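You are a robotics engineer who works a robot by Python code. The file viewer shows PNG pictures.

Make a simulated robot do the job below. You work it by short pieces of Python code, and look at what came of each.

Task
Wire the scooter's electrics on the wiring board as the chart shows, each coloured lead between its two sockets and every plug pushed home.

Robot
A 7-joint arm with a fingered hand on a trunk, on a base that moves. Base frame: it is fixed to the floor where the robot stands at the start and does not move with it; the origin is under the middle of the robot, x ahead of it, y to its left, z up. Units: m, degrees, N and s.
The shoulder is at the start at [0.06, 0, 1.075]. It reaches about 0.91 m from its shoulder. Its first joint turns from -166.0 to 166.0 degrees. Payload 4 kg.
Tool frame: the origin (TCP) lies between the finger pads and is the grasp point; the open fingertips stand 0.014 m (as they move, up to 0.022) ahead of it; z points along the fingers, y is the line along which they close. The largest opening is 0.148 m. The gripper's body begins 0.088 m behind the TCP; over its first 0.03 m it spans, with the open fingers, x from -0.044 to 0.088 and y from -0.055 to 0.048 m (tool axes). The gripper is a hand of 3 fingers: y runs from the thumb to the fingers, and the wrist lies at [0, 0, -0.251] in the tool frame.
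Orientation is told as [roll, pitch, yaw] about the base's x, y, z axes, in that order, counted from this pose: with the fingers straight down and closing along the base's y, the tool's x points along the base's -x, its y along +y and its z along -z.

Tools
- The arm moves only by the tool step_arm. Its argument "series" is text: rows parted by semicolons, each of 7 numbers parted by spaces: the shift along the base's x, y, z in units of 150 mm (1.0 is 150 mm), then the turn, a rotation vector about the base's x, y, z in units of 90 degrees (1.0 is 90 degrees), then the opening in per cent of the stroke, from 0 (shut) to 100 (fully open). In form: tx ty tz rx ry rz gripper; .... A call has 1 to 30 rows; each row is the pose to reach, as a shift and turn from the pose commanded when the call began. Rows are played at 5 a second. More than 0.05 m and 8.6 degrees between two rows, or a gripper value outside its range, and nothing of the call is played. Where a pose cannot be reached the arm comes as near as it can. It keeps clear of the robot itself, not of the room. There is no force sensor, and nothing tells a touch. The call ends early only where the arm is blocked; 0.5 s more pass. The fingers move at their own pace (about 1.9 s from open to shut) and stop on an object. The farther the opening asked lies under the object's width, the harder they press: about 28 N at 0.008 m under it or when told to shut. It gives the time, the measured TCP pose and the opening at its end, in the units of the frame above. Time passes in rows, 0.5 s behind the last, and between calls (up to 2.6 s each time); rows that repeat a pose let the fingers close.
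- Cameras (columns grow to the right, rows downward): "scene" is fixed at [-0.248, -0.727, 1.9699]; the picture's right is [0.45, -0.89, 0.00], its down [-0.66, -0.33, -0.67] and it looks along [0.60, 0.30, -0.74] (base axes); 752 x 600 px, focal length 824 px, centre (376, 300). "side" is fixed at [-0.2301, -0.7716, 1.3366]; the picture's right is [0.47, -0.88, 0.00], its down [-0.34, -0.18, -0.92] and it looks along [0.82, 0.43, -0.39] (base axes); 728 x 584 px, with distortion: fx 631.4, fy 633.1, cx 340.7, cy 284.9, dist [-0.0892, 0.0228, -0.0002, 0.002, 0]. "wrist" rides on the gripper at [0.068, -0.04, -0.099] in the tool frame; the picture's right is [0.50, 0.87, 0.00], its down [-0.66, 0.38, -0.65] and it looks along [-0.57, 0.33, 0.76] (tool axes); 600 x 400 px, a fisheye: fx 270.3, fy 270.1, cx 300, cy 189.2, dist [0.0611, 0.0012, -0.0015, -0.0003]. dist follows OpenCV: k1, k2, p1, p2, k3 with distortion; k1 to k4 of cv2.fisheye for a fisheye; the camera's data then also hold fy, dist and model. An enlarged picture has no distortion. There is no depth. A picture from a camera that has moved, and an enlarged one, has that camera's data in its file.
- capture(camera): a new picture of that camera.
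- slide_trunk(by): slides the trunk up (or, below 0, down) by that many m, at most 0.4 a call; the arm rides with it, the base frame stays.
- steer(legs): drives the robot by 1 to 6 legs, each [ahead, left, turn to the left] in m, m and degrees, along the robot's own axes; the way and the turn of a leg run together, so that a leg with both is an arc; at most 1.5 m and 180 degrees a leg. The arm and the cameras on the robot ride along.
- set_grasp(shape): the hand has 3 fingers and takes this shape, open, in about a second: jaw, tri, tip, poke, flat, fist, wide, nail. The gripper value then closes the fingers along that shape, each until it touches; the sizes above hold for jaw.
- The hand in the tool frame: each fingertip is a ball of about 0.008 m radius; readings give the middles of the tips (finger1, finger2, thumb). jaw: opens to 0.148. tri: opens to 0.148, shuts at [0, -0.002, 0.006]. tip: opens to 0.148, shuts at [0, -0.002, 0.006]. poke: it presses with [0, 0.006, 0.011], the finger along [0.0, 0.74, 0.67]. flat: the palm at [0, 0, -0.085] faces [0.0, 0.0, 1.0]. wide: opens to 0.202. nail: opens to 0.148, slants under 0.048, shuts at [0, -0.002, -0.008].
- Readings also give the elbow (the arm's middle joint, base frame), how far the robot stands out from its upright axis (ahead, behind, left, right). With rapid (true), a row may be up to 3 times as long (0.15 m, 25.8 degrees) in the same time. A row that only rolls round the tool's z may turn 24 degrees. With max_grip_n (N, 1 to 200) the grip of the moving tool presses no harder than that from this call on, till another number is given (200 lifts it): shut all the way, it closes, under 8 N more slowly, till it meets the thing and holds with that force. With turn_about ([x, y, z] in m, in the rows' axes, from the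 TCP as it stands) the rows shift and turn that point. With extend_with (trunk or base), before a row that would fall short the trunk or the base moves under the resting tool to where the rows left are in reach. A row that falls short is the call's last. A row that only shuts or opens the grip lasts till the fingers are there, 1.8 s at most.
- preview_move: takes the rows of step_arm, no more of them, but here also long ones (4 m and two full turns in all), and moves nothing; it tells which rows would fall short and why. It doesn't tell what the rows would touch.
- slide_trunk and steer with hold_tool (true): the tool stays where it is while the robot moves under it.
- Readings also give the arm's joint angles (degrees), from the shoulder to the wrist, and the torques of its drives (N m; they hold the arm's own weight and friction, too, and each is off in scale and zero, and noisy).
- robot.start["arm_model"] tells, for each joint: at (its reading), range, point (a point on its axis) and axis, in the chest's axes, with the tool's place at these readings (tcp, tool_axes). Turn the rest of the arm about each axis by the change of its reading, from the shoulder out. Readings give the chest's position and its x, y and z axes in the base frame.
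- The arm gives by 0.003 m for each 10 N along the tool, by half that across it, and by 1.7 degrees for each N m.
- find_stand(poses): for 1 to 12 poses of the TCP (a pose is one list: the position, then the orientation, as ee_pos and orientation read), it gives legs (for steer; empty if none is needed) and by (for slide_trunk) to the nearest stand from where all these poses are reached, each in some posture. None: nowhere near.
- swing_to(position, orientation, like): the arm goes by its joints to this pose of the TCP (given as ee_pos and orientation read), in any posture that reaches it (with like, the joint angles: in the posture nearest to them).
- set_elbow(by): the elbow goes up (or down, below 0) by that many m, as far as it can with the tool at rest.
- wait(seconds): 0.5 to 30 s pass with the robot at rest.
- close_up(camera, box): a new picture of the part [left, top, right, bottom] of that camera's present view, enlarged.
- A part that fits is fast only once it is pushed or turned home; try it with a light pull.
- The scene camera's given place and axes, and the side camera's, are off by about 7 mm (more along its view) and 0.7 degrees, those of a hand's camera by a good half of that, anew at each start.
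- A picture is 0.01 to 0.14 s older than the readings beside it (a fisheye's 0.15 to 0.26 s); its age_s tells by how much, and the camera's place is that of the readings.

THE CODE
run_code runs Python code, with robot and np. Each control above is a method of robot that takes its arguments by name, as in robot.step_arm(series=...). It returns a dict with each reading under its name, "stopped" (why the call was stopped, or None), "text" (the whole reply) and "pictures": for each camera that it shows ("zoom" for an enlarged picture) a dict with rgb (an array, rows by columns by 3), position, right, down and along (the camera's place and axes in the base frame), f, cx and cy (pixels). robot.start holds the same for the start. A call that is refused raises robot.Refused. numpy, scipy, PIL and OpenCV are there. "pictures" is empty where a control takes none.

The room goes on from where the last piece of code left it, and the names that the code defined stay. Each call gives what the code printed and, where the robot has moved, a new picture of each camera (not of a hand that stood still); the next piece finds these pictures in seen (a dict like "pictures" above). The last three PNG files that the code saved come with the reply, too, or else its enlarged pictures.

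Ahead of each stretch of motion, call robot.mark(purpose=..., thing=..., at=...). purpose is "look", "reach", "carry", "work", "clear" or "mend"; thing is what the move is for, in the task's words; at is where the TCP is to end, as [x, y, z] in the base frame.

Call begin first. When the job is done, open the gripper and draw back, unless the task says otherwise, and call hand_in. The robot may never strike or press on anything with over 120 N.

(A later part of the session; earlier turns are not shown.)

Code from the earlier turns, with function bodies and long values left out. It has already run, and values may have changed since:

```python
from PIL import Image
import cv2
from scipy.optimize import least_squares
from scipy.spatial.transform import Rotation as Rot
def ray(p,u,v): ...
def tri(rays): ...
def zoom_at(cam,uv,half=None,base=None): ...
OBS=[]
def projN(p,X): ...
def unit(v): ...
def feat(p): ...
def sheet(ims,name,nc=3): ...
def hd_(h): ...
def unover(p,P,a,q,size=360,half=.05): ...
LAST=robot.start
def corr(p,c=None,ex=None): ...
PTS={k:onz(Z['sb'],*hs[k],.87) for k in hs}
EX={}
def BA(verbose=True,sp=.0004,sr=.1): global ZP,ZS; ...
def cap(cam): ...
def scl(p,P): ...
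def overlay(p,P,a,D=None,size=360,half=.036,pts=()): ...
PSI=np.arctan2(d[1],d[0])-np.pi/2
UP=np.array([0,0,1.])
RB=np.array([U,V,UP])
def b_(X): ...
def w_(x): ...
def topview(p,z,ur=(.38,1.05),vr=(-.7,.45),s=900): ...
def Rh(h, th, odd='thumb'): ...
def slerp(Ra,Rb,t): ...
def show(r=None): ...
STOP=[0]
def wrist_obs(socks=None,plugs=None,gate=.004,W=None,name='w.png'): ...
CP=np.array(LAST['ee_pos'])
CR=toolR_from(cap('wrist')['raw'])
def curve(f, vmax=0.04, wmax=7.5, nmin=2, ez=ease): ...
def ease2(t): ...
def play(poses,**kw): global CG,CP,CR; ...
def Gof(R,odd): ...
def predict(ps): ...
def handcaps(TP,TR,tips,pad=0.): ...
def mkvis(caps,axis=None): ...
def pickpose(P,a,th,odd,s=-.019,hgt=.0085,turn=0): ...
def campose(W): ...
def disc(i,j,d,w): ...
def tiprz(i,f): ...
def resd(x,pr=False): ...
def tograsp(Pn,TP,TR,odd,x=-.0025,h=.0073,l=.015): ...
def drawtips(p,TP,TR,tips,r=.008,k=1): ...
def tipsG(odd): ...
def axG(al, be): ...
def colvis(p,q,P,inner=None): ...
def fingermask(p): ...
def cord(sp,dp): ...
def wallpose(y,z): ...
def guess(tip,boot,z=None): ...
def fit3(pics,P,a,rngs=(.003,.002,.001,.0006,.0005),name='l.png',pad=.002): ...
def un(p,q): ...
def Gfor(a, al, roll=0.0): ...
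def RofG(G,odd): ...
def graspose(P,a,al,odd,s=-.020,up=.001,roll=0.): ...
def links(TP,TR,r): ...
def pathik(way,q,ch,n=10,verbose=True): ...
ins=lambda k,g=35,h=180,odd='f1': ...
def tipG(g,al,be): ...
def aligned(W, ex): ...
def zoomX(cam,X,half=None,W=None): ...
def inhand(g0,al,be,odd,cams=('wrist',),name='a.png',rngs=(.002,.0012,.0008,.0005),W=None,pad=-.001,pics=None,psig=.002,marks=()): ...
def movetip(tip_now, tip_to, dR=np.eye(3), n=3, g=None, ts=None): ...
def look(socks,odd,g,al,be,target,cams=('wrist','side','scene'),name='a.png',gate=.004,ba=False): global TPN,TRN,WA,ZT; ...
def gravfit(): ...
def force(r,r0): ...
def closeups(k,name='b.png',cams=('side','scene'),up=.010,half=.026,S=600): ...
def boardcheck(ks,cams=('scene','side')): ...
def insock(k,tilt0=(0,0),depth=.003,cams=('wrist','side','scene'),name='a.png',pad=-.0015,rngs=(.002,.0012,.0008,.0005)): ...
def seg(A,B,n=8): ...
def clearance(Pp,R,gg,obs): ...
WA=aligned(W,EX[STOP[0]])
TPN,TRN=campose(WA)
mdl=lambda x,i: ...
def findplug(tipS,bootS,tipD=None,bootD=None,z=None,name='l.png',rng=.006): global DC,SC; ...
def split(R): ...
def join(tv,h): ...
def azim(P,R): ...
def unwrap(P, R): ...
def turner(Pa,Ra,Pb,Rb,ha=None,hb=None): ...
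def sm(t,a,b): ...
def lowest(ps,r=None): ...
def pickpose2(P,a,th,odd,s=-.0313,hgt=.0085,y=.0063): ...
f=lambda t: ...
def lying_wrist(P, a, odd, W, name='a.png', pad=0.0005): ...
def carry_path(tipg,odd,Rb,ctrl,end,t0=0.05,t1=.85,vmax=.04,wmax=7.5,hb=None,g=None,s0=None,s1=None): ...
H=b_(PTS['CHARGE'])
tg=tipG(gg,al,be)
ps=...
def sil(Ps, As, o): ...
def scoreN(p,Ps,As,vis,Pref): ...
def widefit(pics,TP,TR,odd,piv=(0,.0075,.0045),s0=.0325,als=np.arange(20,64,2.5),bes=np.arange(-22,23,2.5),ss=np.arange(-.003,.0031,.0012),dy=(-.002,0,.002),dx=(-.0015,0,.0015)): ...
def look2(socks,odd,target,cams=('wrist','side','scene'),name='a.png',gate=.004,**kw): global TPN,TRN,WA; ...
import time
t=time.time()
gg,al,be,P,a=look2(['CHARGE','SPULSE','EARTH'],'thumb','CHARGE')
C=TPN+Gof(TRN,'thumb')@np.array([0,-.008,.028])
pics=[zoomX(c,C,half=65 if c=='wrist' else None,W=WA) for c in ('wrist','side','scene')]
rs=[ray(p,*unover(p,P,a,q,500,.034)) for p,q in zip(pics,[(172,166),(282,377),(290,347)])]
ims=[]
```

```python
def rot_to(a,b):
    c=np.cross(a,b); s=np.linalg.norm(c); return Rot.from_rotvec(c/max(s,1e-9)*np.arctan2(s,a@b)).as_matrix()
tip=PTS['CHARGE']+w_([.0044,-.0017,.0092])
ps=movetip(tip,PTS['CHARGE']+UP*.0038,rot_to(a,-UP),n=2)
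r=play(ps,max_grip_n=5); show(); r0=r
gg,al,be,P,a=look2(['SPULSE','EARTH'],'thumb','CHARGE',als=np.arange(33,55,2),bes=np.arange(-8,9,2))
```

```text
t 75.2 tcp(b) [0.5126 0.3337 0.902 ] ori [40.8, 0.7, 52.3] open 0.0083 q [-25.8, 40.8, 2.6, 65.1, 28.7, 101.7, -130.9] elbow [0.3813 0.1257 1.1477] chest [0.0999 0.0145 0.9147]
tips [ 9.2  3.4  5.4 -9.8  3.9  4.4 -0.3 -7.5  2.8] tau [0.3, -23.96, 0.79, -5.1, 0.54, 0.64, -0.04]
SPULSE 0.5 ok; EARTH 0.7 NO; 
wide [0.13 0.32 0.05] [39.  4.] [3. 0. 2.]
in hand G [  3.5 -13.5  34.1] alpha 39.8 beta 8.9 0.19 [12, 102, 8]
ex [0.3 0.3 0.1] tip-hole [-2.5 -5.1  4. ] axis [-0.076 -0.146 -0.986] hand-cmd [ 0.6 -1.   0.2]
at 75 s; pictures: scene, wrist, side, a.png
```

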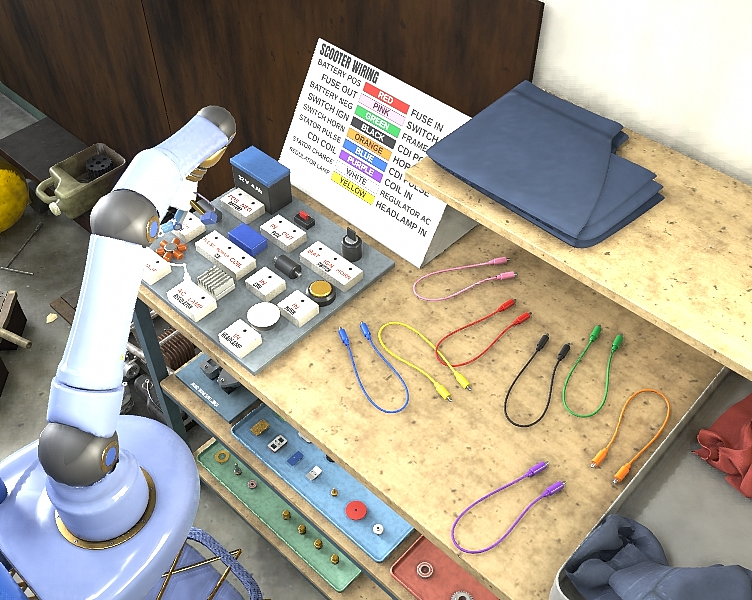

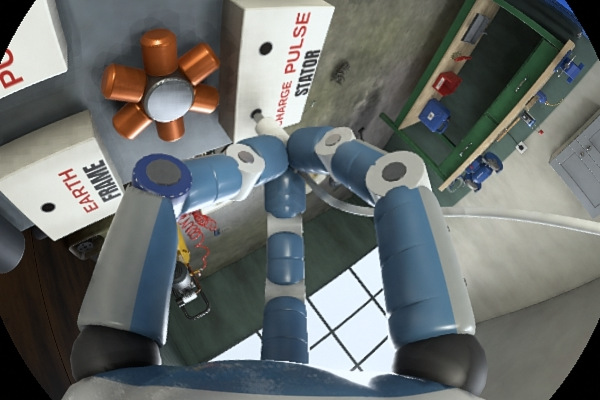

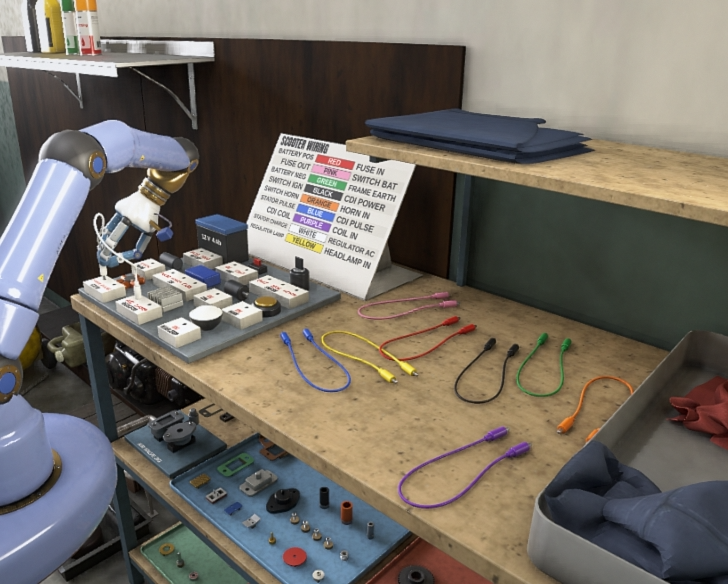

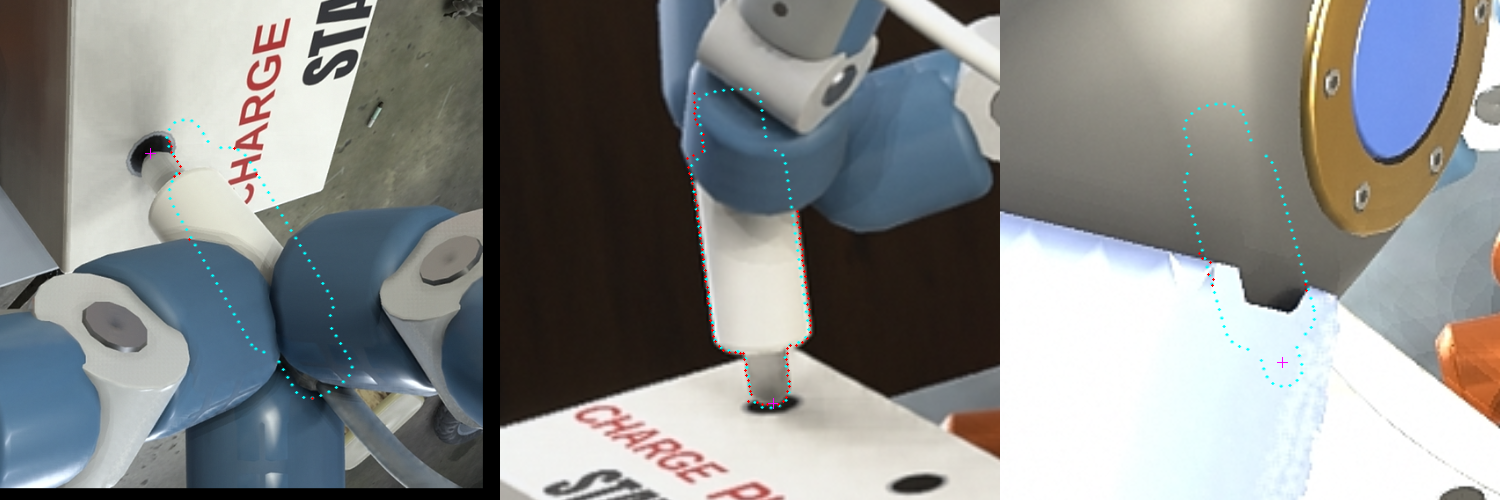

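```python
C=TPN+Gof(TRN,'thumb')@np.array([0,-.008,.028])
pics=[zoomX(c,C,half=65 if c=='wrist' else None,W=WA) for c in ('wrist','side')]
rs=[ray(p,*unover(p,P,a,q,500,.034)) for p,q in zip(pics,[(160,166),(267,383)])]
X,e=tri(rs); d=X-PTS['CHARGE']; print(np.round(b_(d)*1000,1),e)
robot.mark(purpose='work',thing='push the white plug home in STATOR CHARGE',at=(CP-UP*.015).tolist())
d[2]=0; d=np.clip(d,-.001,.001)*.7
P0=CP-d
r=play([(P0-UP*.003,CR,3),(P0-UP*.006,CR,3)],max_grip_n=5); show(); print(force(r,r0))
W=cap('wrist')
def views(X,cams=('wrist','side','scene'),name='a.png',half=.03,S=500):
    W=cap('wrist'); ims=[]
    for c in cams:
        p=zoomX(c,X,half=65 if c=='wrist' else None,W=W); sc=scl(p,X); q=projN(p,X)[0]; h=half*sc; kk=S/(2*h)
        M=np.array([[kk,0,-(q[0]-h)*kk+.5*kk-.5],[0,kk,-(q[1]-h)*kk+.5*kk-.5]]); ims.append(cv2.warpAffine(p['rgb'],M,(S,S),flags=cv2.INTER_CUBIC))
    sheet(ims,name,len(ims))
views(PTS['CHARGE']+UP*.018,('wrist','side'))
```

```text
[-0.1  0.2  3.8] [0.00039684654692351127, 0.00039684654692358104]
t 76.2 tcp(b) [0.5132 0.333  0.8976] ori [40.9, 0.5, 52.2] open 0.0076 q [-25.6, 41.1, 2.7, 65.5, 28.6, 101.1, -131.3] elbow [0.3835 0.1231 1.1467] chest [0.0996 0.0143 0.9147]
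tips [ 9.1  4.1  5.  -7.8  3.6  4.8  0.1 -8.6  3.7] tau [0.43, -21.57, 0.1, -4.61, 0.01, 0.07, -0.06]
[-0.8  0.   4.1]
at 76 s; pictures: scene, wrist, side, a.png
```

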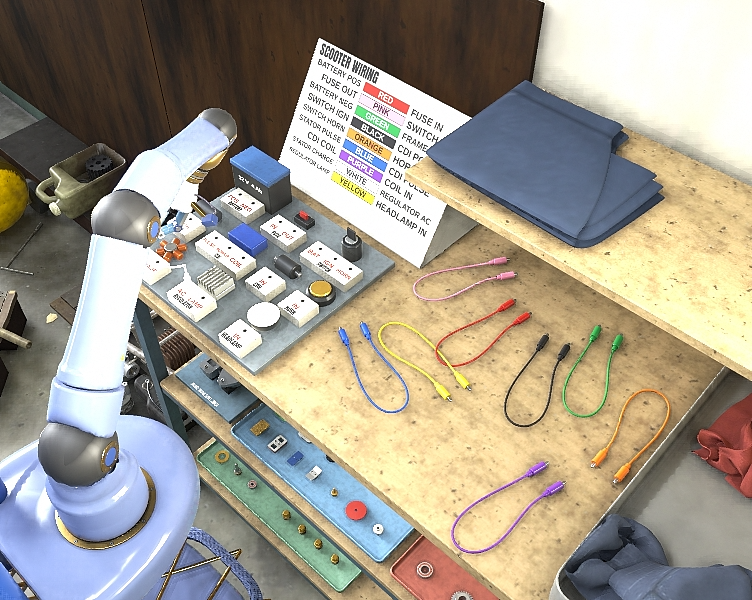

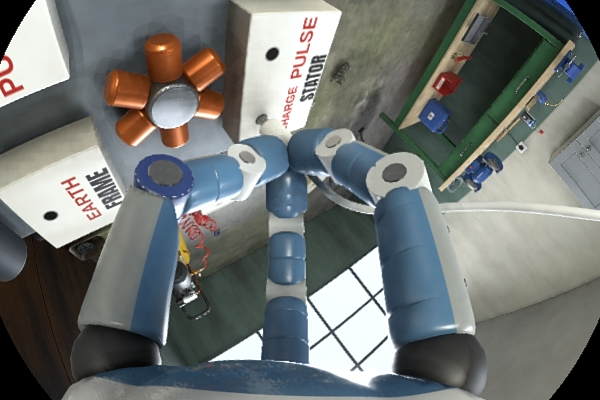

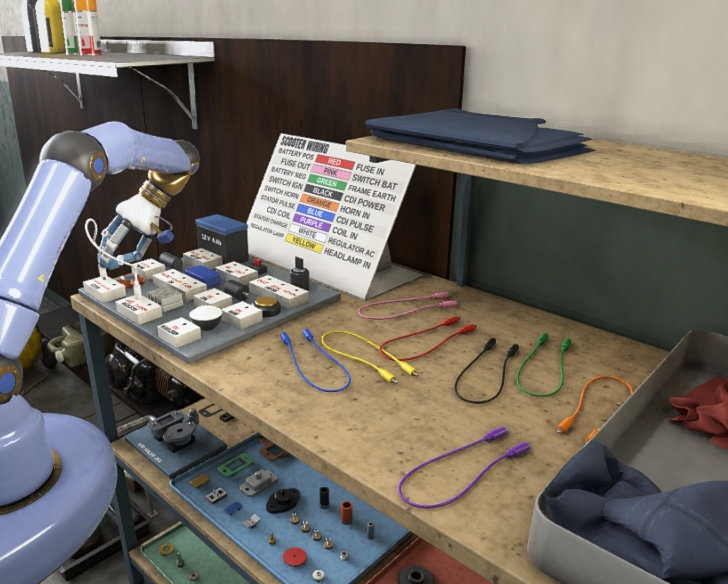

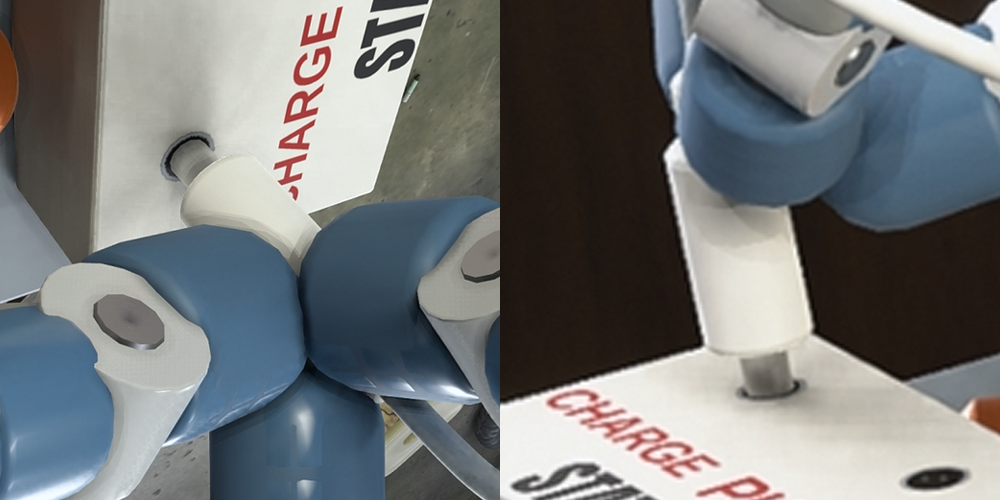

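```python
def upright(k,odd,op=18,hz=.030,dh=0,off=(0,0)):
    Pa,Ra=CP.copy(),CR.copy(); tv,h=unwrap(Pa,Ra); Rb=join(np.zeros(3),h+dh); Pb=PTS[k]+UP*hz+w_([off[0],off[1],0])-(TPN-CPN)
    T=turner(Pa,Ra,Pb,Rb,ha=h,hb=h+dh); P1=Pa+UP*.002
    f=lambda t:(P1+(Pb-P1)*np.array([t,t,t*t]),T(t),op)
    return [(P1,Ra,op)]+curve(f,.02,8.3,ez=ease2)
CPN=TPN-w_([.0004,-.0007,.0002])
ps=upright('CHARGE','thumb'); print(len(ps)); predict(ps)
H=PTS['CHARGE']
for lean in (0,10):
    ax=unit(UP-hd_(np.radians(-22)+PSI)*np.tan(np.radians(lean)))
    print([clearance(p[0],p[1],p[2],[(seg(H+ax*.0065,H+ax*.031),.006),(seg(H+ax*.031,H+ax*.04),.004)])[0] for p in ps])
r=play(ps,max_grip_n=20); show()
P,a,x=insock('CHARGE',cams=('wrist','side','scene'))
```

```text
8
3 [ -32.   32.    1.   75.   19.   88. -128.] 0.0 [0.3353 0.124  1.1828]
7 [ -45.   21.   -2.   89.    1.   70. -115.] 0.0 [0.2706 0.1235 1.2156]
[[7, 6], [7, 6], [6, 6], [5, 6], [5, 7], [5, 7], [6, 8], [6, 9]]
[[8, 7], [7, 6], [6, 6], [5, 5], [4, 5], [4, 5], [4, 6], [4, 7]]
t 78.5 tcp(b) [0.5028 0.338  0.887 ] ori [0.2, -0.1, 51.8] open 0.026 q [-46.8, 21.1, -4.7, 88.9, 2.0, 70.0, -116.0] elbow [0.269  0.1263 1.2143] chest [0.1002 0.0138 0.9128]
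tips [ 17.8  10.5   5.5 -17.8   9.6   5.8   0.8 -20.8   5.6] tau [-0.52, -19.28, -0.03, -5.06, 0.01, -0.03, -0.01]
CHARGE pin points (u,v) deg [-4.4  0. ] depth mm 3.5 off [-1.   0.  -2.9 -0.3  1.2] 0.19 [16, 22, 34]
at 78 s; pictures: scene, wrist, side, a.png
```

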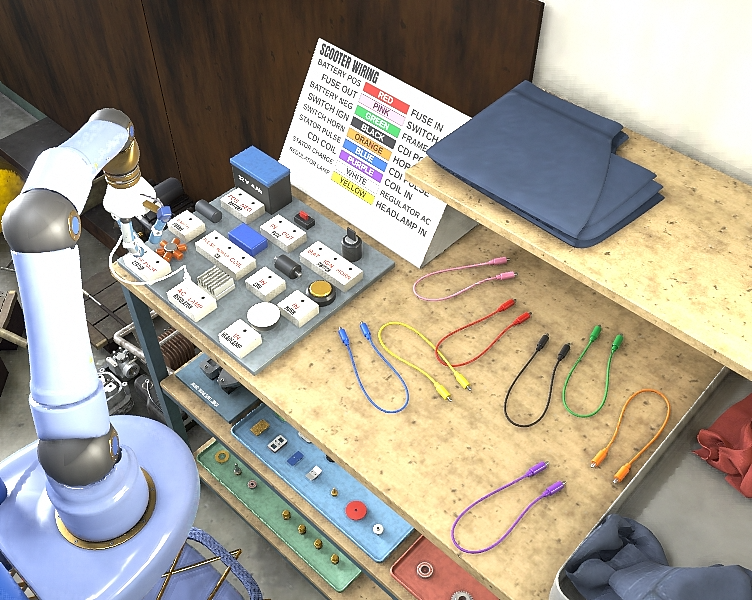

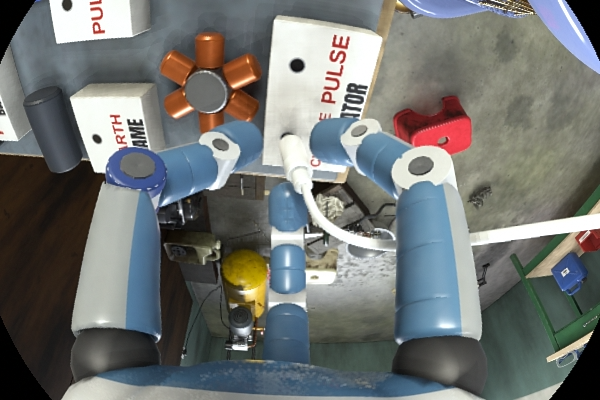

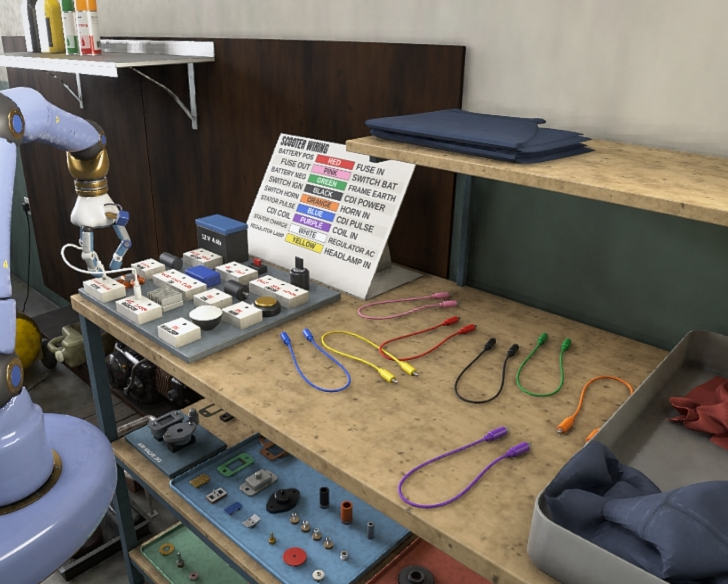

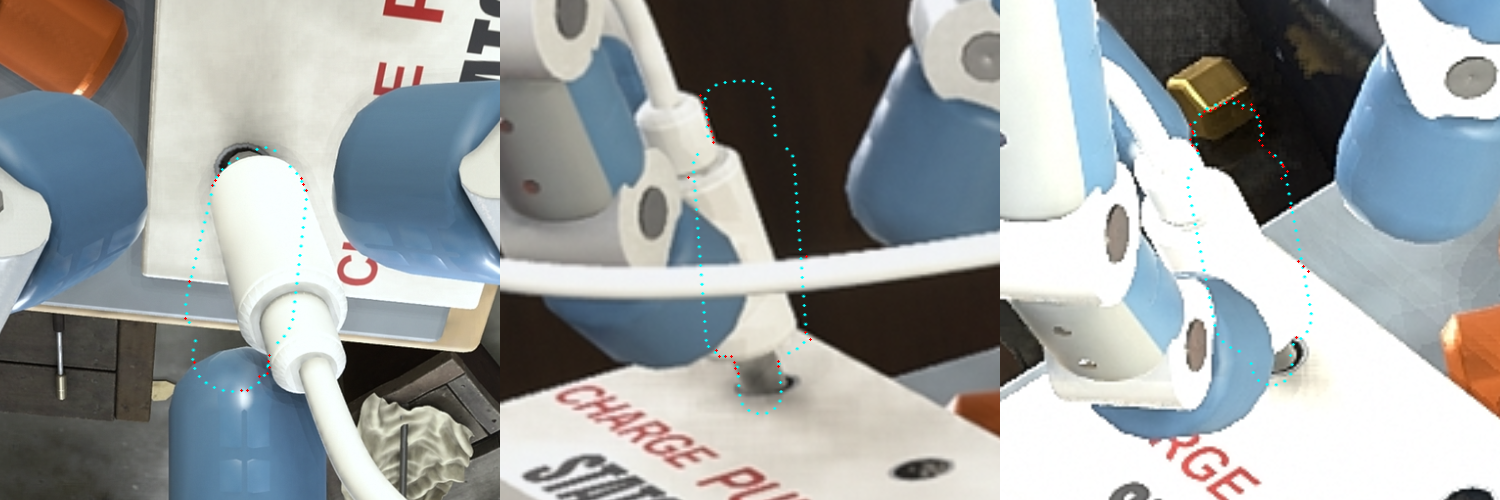

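```python
def stand(k,cams=('wrist','side','scene'),name='a.png',lim=26):
    W=cap('wrist'); TP,TR=campose(W); H=PTS[k]
    pics=[zoomX(c,H+UP*.018,half=70 if c=='wrist' else None,W=W) for c in cams]
    t=np.tan(np.radians(np.arange(-lim,lim+1,1.5))); c=np.array(np.meshgrid(t,t,(.002,.003,.004),indexing='ij')).reshape(3,-1).T
    A=np.c_[c[:,0],c[:,1],-np.ones(len(c))]@RB; A/=np.linalg.norm(A,axis=1)[:,None]; Ps=H+A*(c[:,2:3]-.009-.008)   # score the body's middle part
    vis=mkvis(handcaps(TP,TR,LAST['fingertips'],-.002),-UP); out=[]
    for p in pics:
        F=feat(p); v=Ps-p['position']; e1=np.cross(A,v); e1/=np.linalg.norm(e1,axis=1)[:,None]
        X=np.stack([Ps+A*s+sg*e1*.006 for s in np.arange(-.017,.0075,.0015) for sg in(1,-1)],1); N=np.stack([sg*e1 for s in np.arange(-.017,.0075,.0015) for sg in(1,-1)],1)
        def px(Y): z=np.round(projN(p,Y.reshape(-1,3))-.5).astype(int); return np.clip(z[:,1],0,F.shape[0]-1),np.clip(z[:,0],0,F.shape[1]-1)
        yy,xx=np.mgrid[0:F.shape[0]:6,0:F.shape[1]:6]; mk=vis(p,np.c_[xx.ravel(),yy.ravel()].astype(float),H+UP*.018).reshape(yy.shape)
        i,j=px(X); d=np.minimum(np.linalg.norm(F[px(X-N*.0009)]-F[px(X+N*.0009)],axis=1),.3); out.append(np.where(mk[i//6,j//6],d,.08).reshape(len(c),-1).mean(1))
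    i=int(np.argmax(sum(out))); print('wide',np.round(np.degrees(np.arctan(c[i,:2])),1),c[i,2],[round(float(o[i]),2) for o in out])
    return insock(k,tuple(c[i,:2]),c[i,2],cams=cams,name=name,rngs=(.0012,.0008,.0005))
P,a,x=stand('CHARGE')
```

```text
wide [  1. -23.] 0.002 [0.1, 0.16, 0.19]
CHARGE pin points (u,v) deg [  2.5 -19.5] depth mm 2.4 off [-0.2 -0.   1.3  0.6  0.5] 0.17 [17, 49, 45]
at 78 s; pictures: a.png
```

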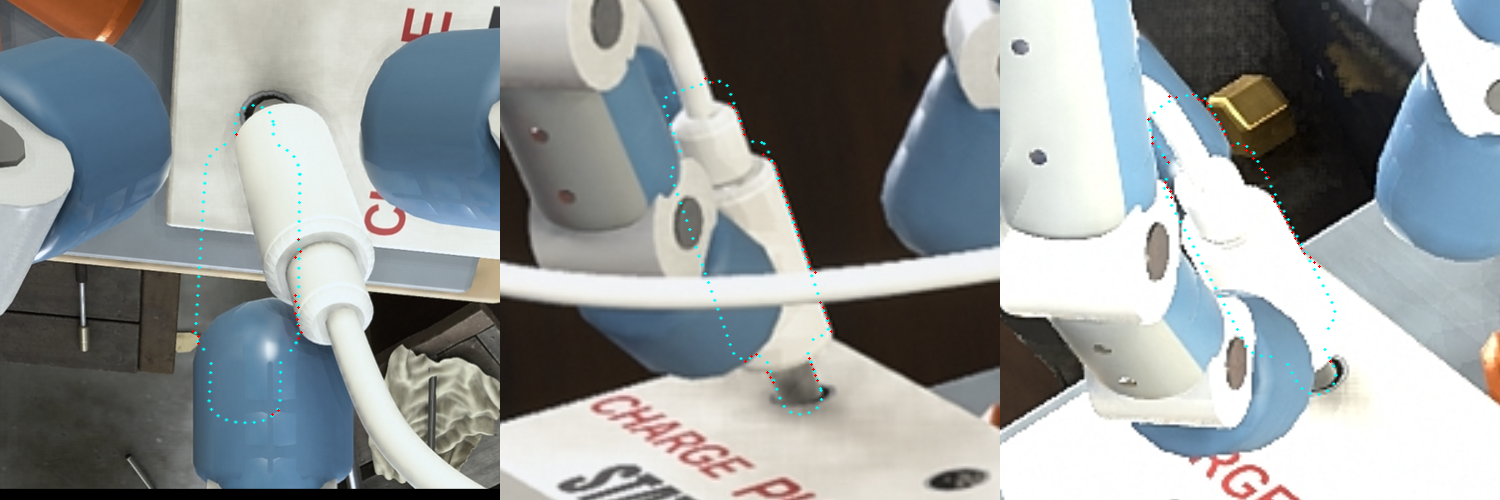

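```python
W=cap('wrist'); H=PTS['CHARGE']
pics=[zoomX(c,H+UP*.018,half=70 if c=='wrist' else None,W=W) for c in ('wrist','side','scene')]
rs=[ray(p,*unover(p,P,a,q,500,.032)) for p,q in zip(pics,[(332,312),(205,112),(200,168)])]
X,e=tri(rs); d=b_(X-H); print(d*1000,e,np.linalg.norm(d))
P,a,x=insock('CHARGE',(-d[0]/d[2],-d[1]/d[2]),.0025,rngs=(.0012,.0008,.0005))
```

```text
[-8.5096 -2.9638 41.3366] [0.0010588025833148185, 0.0009451707912478713, 0.001793765868029778] 0.04230736088096465
CHARGE pin points (u,v) deg [10.8  1.4] depth mm 2.0 off [-0.1 -0.1 -1.4 -0.9  1.1] 0.05 [54, 54, 33]
at 78 s; pictures: a.png
```

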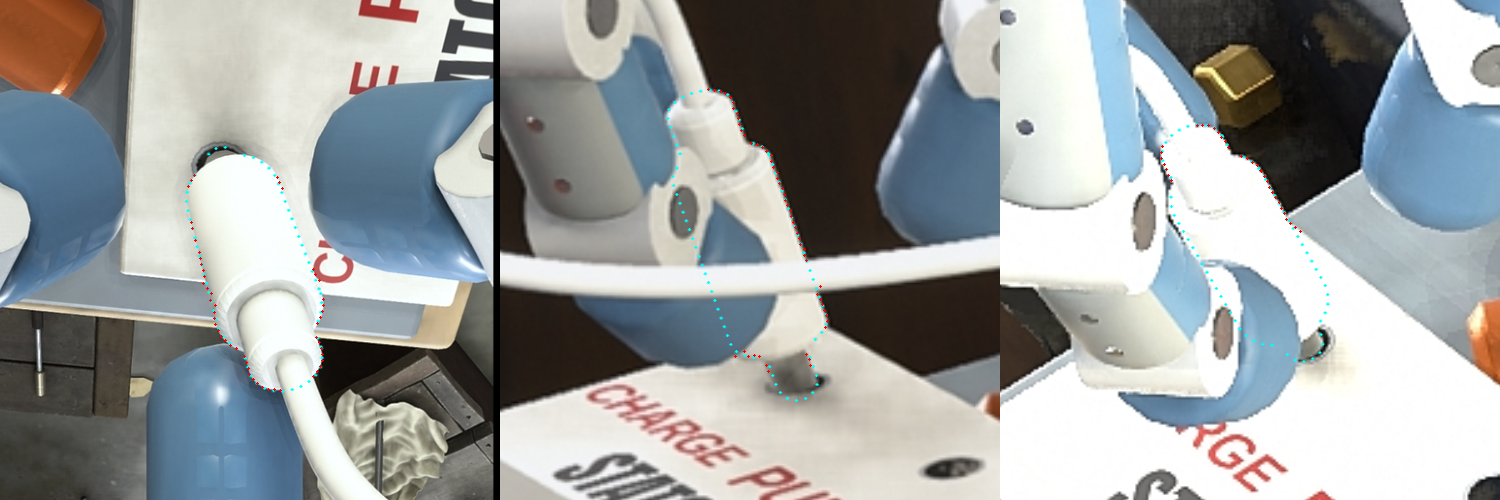

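```python
Pu=CP.copy(); off=-w_([x[0],x[1],0])*.0245*.85; r0=LAST
ps=[(Pu+off,CR,0)]*2
r=play(ps,max_grip_n=25); show()
ps=[(Pu+off*.4-UP*.001,CR,0),(Pu-UP*.003,CR,0),(Pu-UP*.006,CR,0)]
r=play(ps); show(); print(force(r,r0))
views(PTS['CHARGE']+UP*.018)
```

```text
t 79.3 tcp(b) [0.4985 0.337  0.888 ] ori [0.2, -0.1, 51.8] open 0.0069 q [-47.0, 20.4, -4.6, 90.0, 1.9, 69.7, -115.7] elbow [0.2679 0.1224 1.2136] chest [0.1001 0.0138 0.9128]
tips [ 11.    7.    7.5 -11.8   6.7   7.2  -0.1 -11.8   6.3] tau [0.17, -17.65, -0.3, -5.05, 0.0, 0.12, -0.06]
t 80.5 tcp(b) [0.5014 0.3377 0.8844] ori [0.3, 0.0, 51.8] open 0.0066 q [-46.7, 21.2, -4.5, 89.4, 2.1, 69.6, -115.9] elbow [0.2702 0.128  1.2137] chest [0.0998 0.0149 0.9137]
tips [  9.5   6.    5.5 -10.6   5.7   6.3   0.3  -8.3   4.8] tau [-0.21, -12.3, -0.27, -3.92, -0.13, -0.71, -0.01]
[-2.8 -1.7  9.8]
at 80 s; pictures: scene, wrist, side, a.png
```

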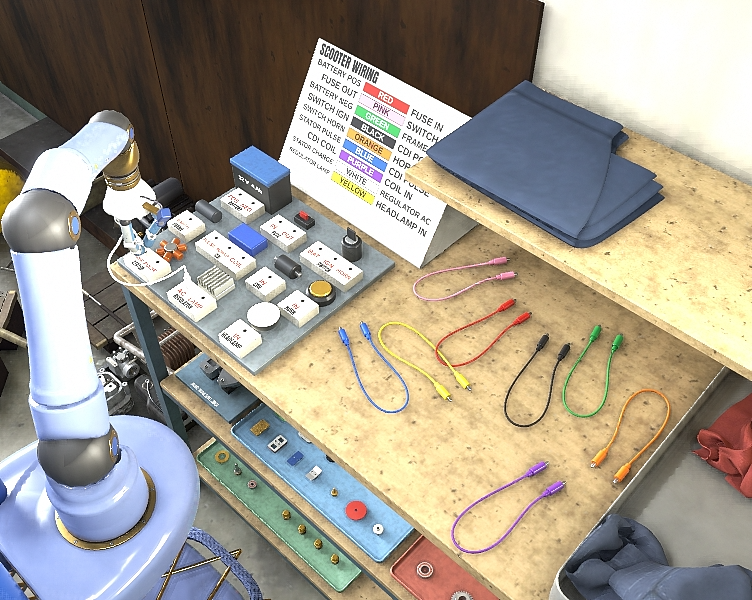

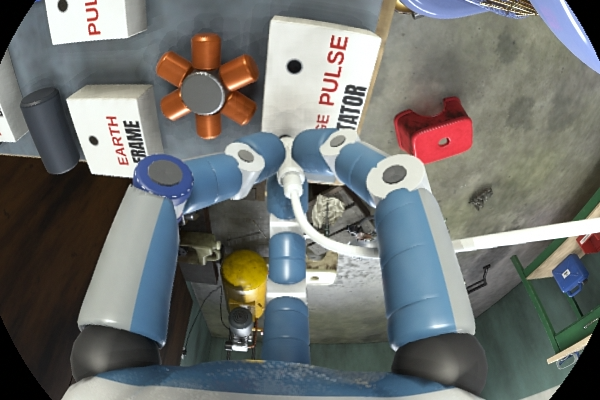

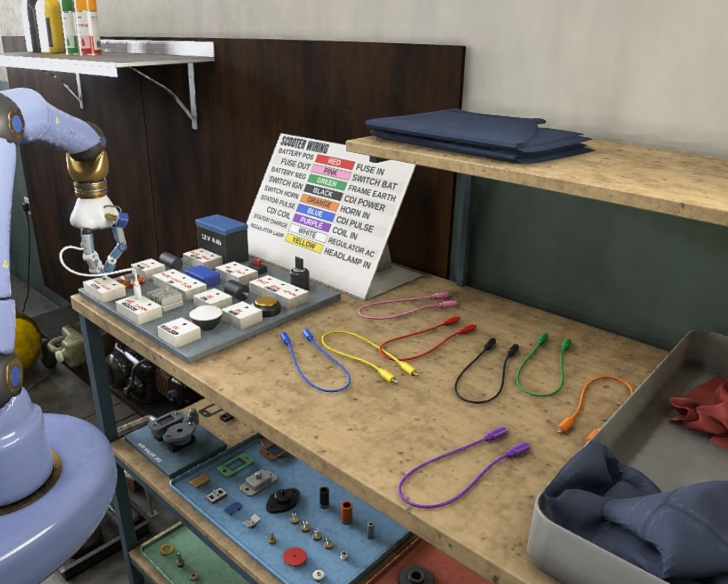

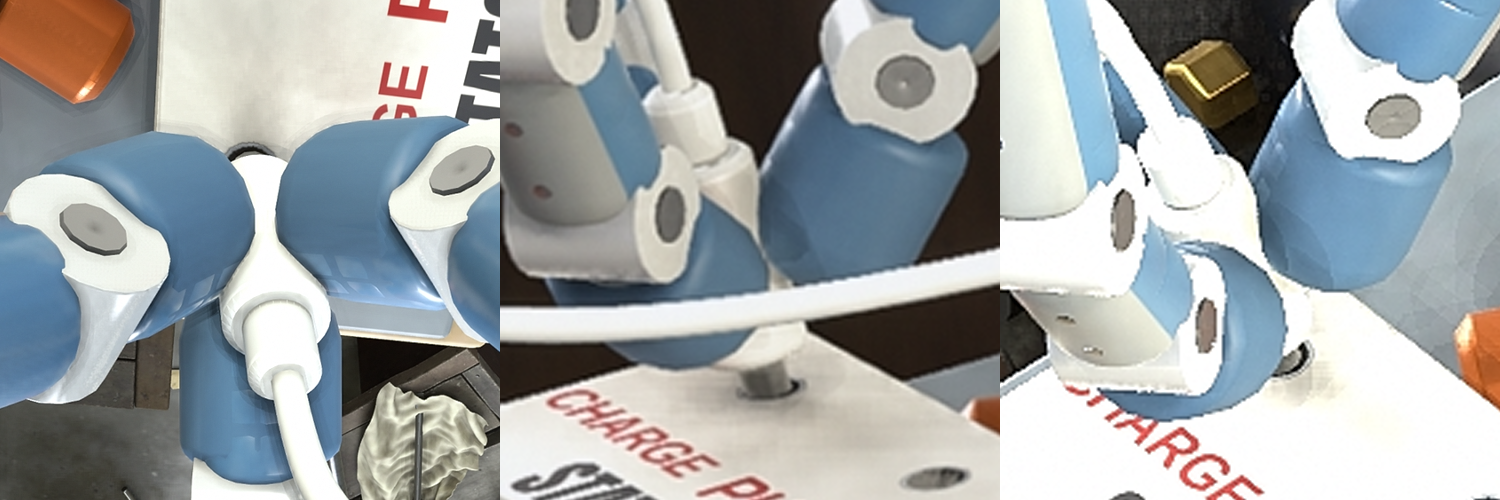

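```python
P,a,x=insock('CHARGE',(x[0],x[1]),.003,rngs=(.0015,.0012,.0008,.0005))
```

```text
CHARGE pin points (u,v) deg [ 7.5 -1.8] depth mm 3.6 off [-0.1  0.  -1.6  0.1  0.1] 0.05 [18, 33, 28]
at 80 s; pictures: a.png
```

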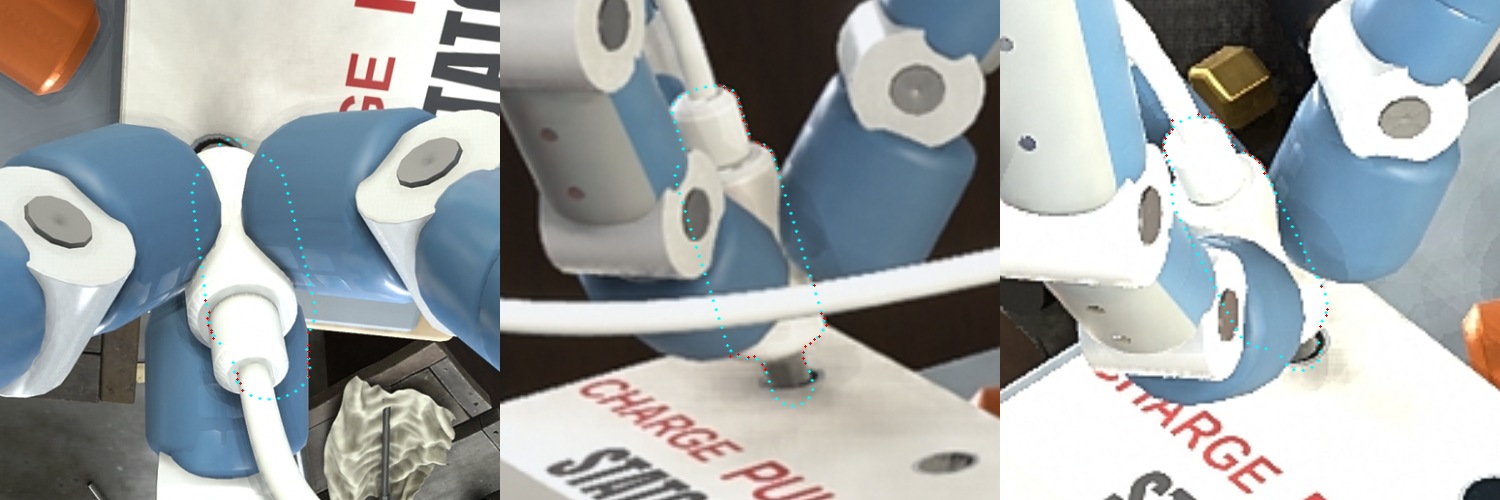

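```python
dR=rot_to(a,-UP); H=PTS['CHARGE']-UP*.002
P1=H+dR@(CP-H); R1=dR@CR; print(b_(P1-CP)*1000)
ps=[((CP+P1)/2,slerp(CR,R1,.5),0),(P1-UP*.001,R1,0),(P1-UP*.004,R1,0),(P1-UP*.007,R1,0)]
r=play(ps); show(); print(force(r,r0))
views(PTS['CHARGE']+UP*.018)
```

```text
[ 3.36   -0.7887 -0.1578]
t 81.5 tcp(b) [0.5053 0.3361 0.8783] ori [7.9, 1.1, 51.9] open 0.0066 q [-41.9, 25.3, -3.2, 84.7, 8.1, 75.1, -121.2] elbow [0.2939 0.1282 1.2007] chest [0.0998 0.0148 0.9137]
tips [  9.5   6.    5.5 -10.6   5.7   6.3   0.3  -8.3   4.8] tau [0.58, -13.54, -0.42, -3.37, -0.16, -0.92, -0.06]
[-2.5 -1.5 10. ]
at 81 s; pictures: scene, wrist, side, a.png
```

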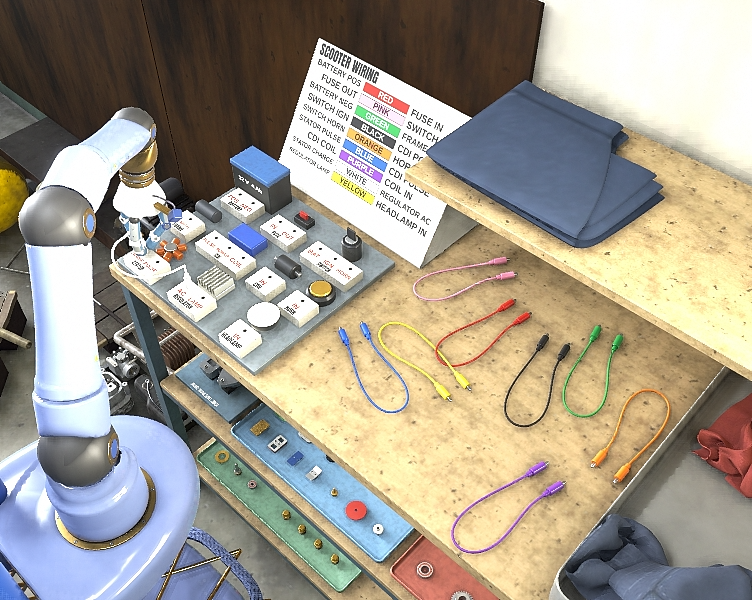

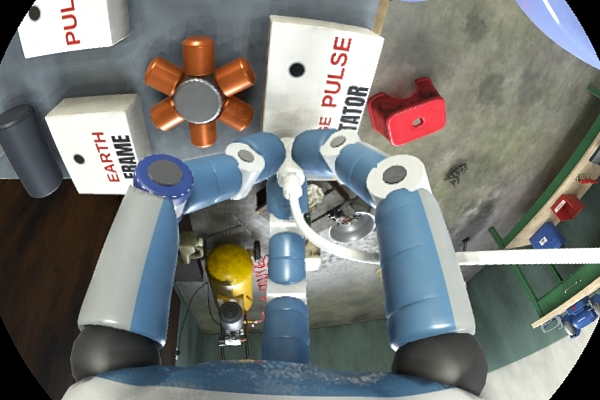

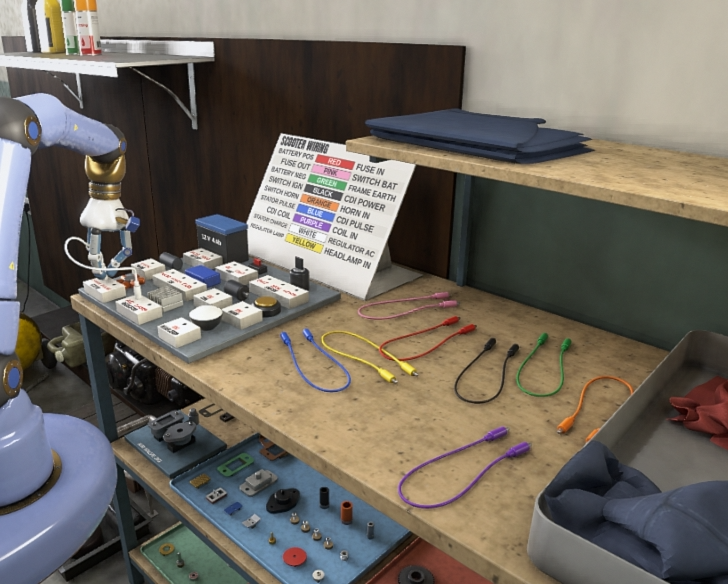

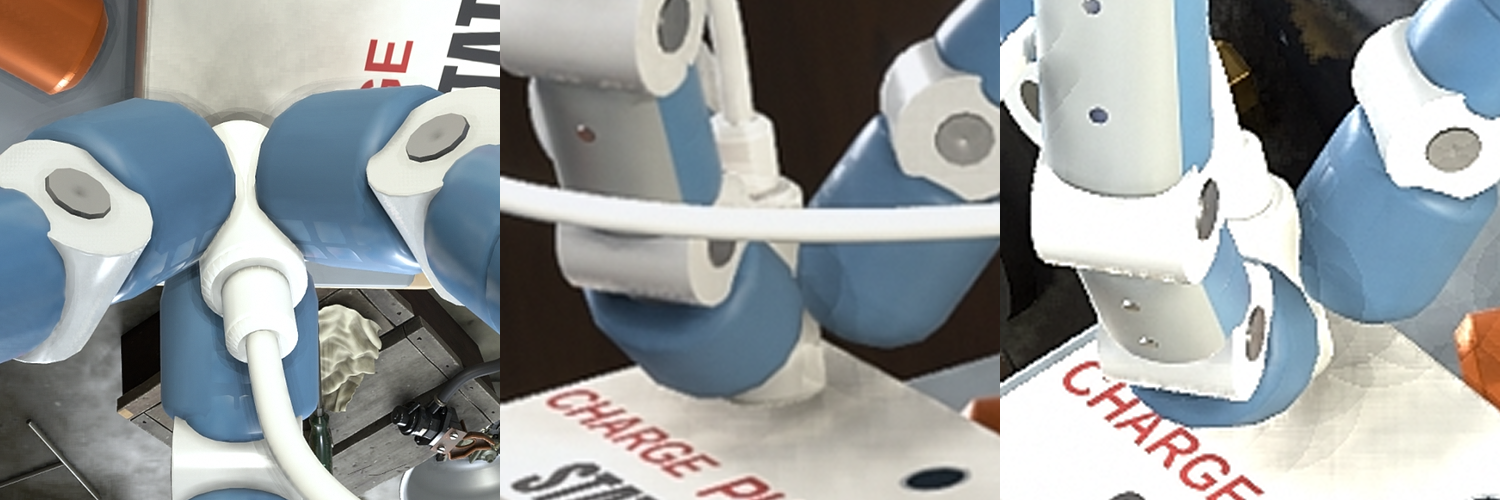

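```python
Pd=CP-UP*.0025
r=play([(Pd,CR,0)]); print(b_(r['ee_pos']),force(r,r0))
r=play([(Pd+UP*.0045,CR,0),(Pd+UP*.0078,CR,0)]); print(b_(r['ee_pos']),force(r,r0))
views(PTS['CHARGE']+UP*.018)
```

```text
[0.5054 0.336  0.8778] [-3.8 -2.  18.1]
[0.5054 0.3361 0.8787] [-3.2 -0.8  0.5]
at 83 s; pictures: scene, wrist, side, a.png
```

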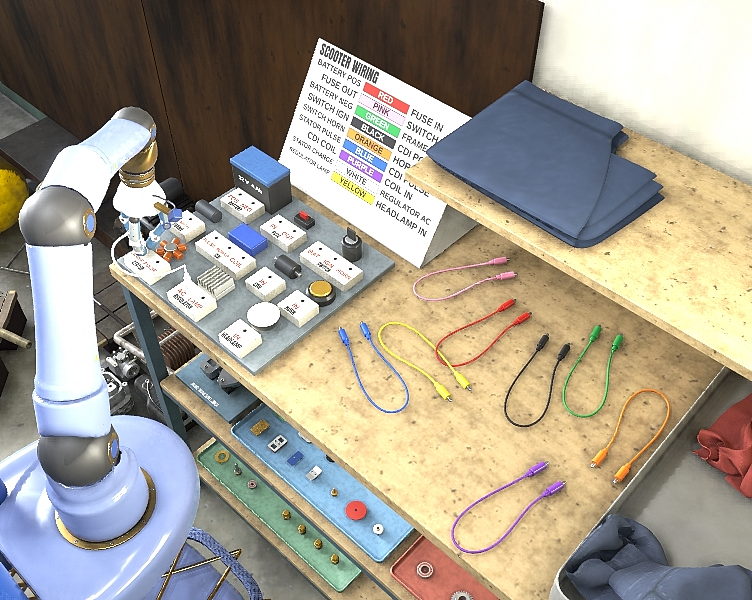

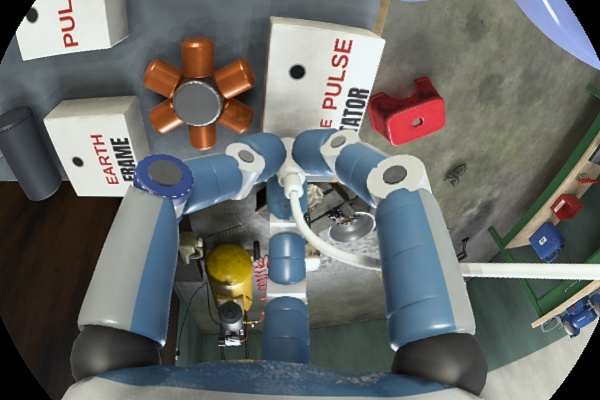

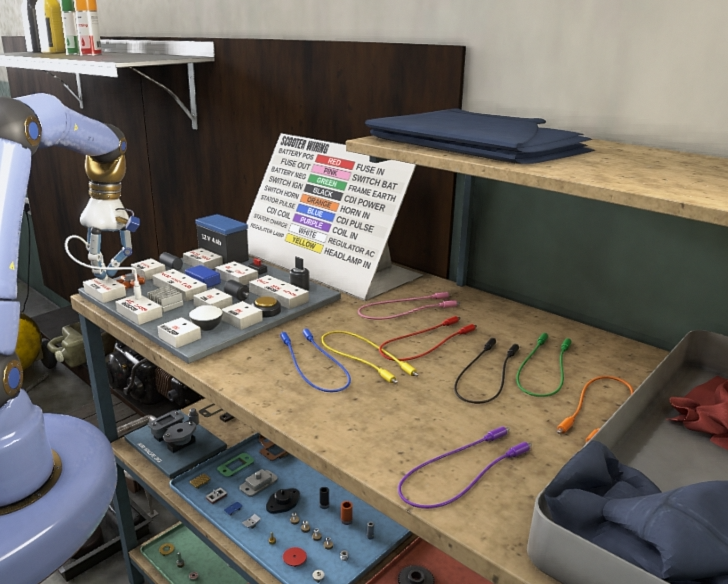

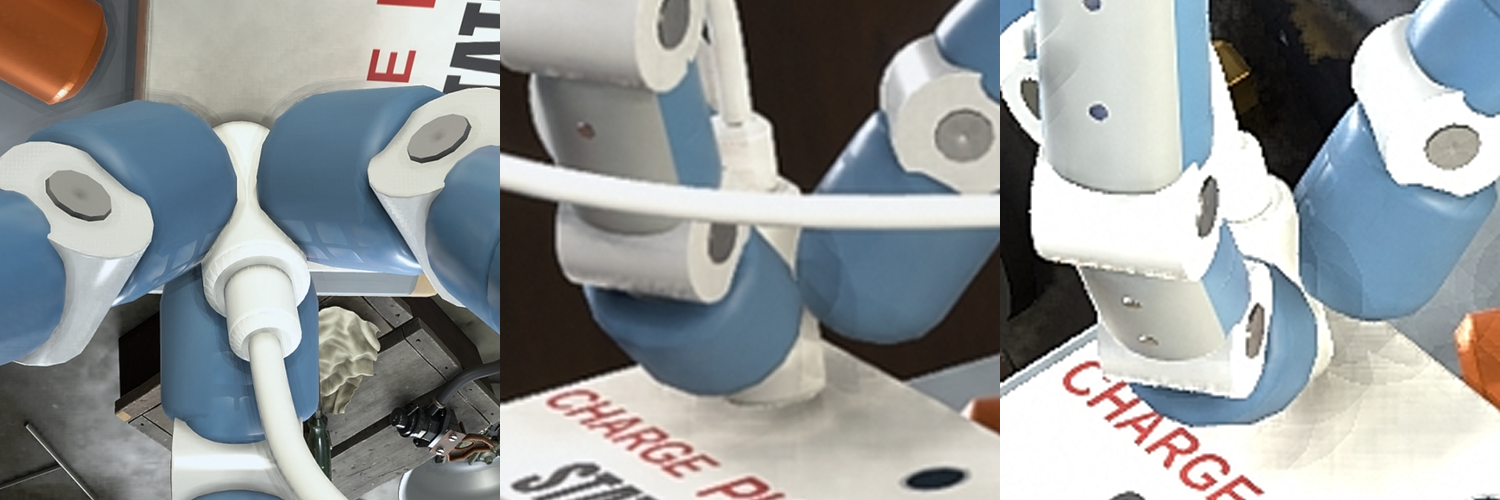

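```python
S=cap('scene')
p1=zoom_at('scene',(290,270),half=150); p1=corr(p1)
p2=corr(zoom_at('scene',(500,400),half=200))
Image.fromarray(topview(p1,ZS-.022,ur=(.42,.92),vr=(-.15,.42),s=1800)).save('a.png')
Image.fromarray(topview(p2,ZP,ur=(.42,1.05),vr=(-.68,.02),s=1400)).save('b.png')
print({k:np.round(b_(PTS[k])[:2],3).tolist() for k in PTS})
```

```text
{'BPOS': [0.738, 0.332], 'BNEG': [0.738, 0.292], 'EARTH': [0.621, 0.347], 'FIN': [0.738, 0.21], 'FOUT': [0.738, 0.17], 'CPULSE': [0.621, 0.267], 'CPOWER': [0.621, 0.227], 'SBAT': [0.738, 0.097], 'CHARGE': [0.503, 0.337], 'CCOIL': [0.621, 0.187], 'SIGN': [0.738, 0.057], 'SPULSE': [0.503, 0.297], 'SHORN': [0.738, 0.017], 'COILIN': [0.621, 0.112], 'AC': [0.503, 0.202], 'LAMP': [0.503, 0.162], 'HORNIN': [0.621, 0.024], 'HEADIN': [0.503, 0.047], 'purple1': [0.645, -0.482], 'purple2': [0.634, -0.522], 'white1': [0.518, -0.124], 'white2': [0.558, -0.132], 'blue1': [0.631, -0.069], 'blue2': [0.668, -0.087], 'red1': [0.891, -0.239], 'red2': [0.884, -0.279], 'pink1': [0.974, -0.158], 'pink2': [0.952, -0.192], 'black1': [0.863, -0.338], 'black2': [0.871, -0.379], 'green1': [0.945, -0.396], 'green2': [0.954, -0.436], 'yellow1': [0.657, -0.279], 'yellow2': [0.698, -0.289], 'orange1': [0.726, -0.542], 'orange2': [0.727, -0.583]}
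at 83 s; pictures: a.png, b.png
```

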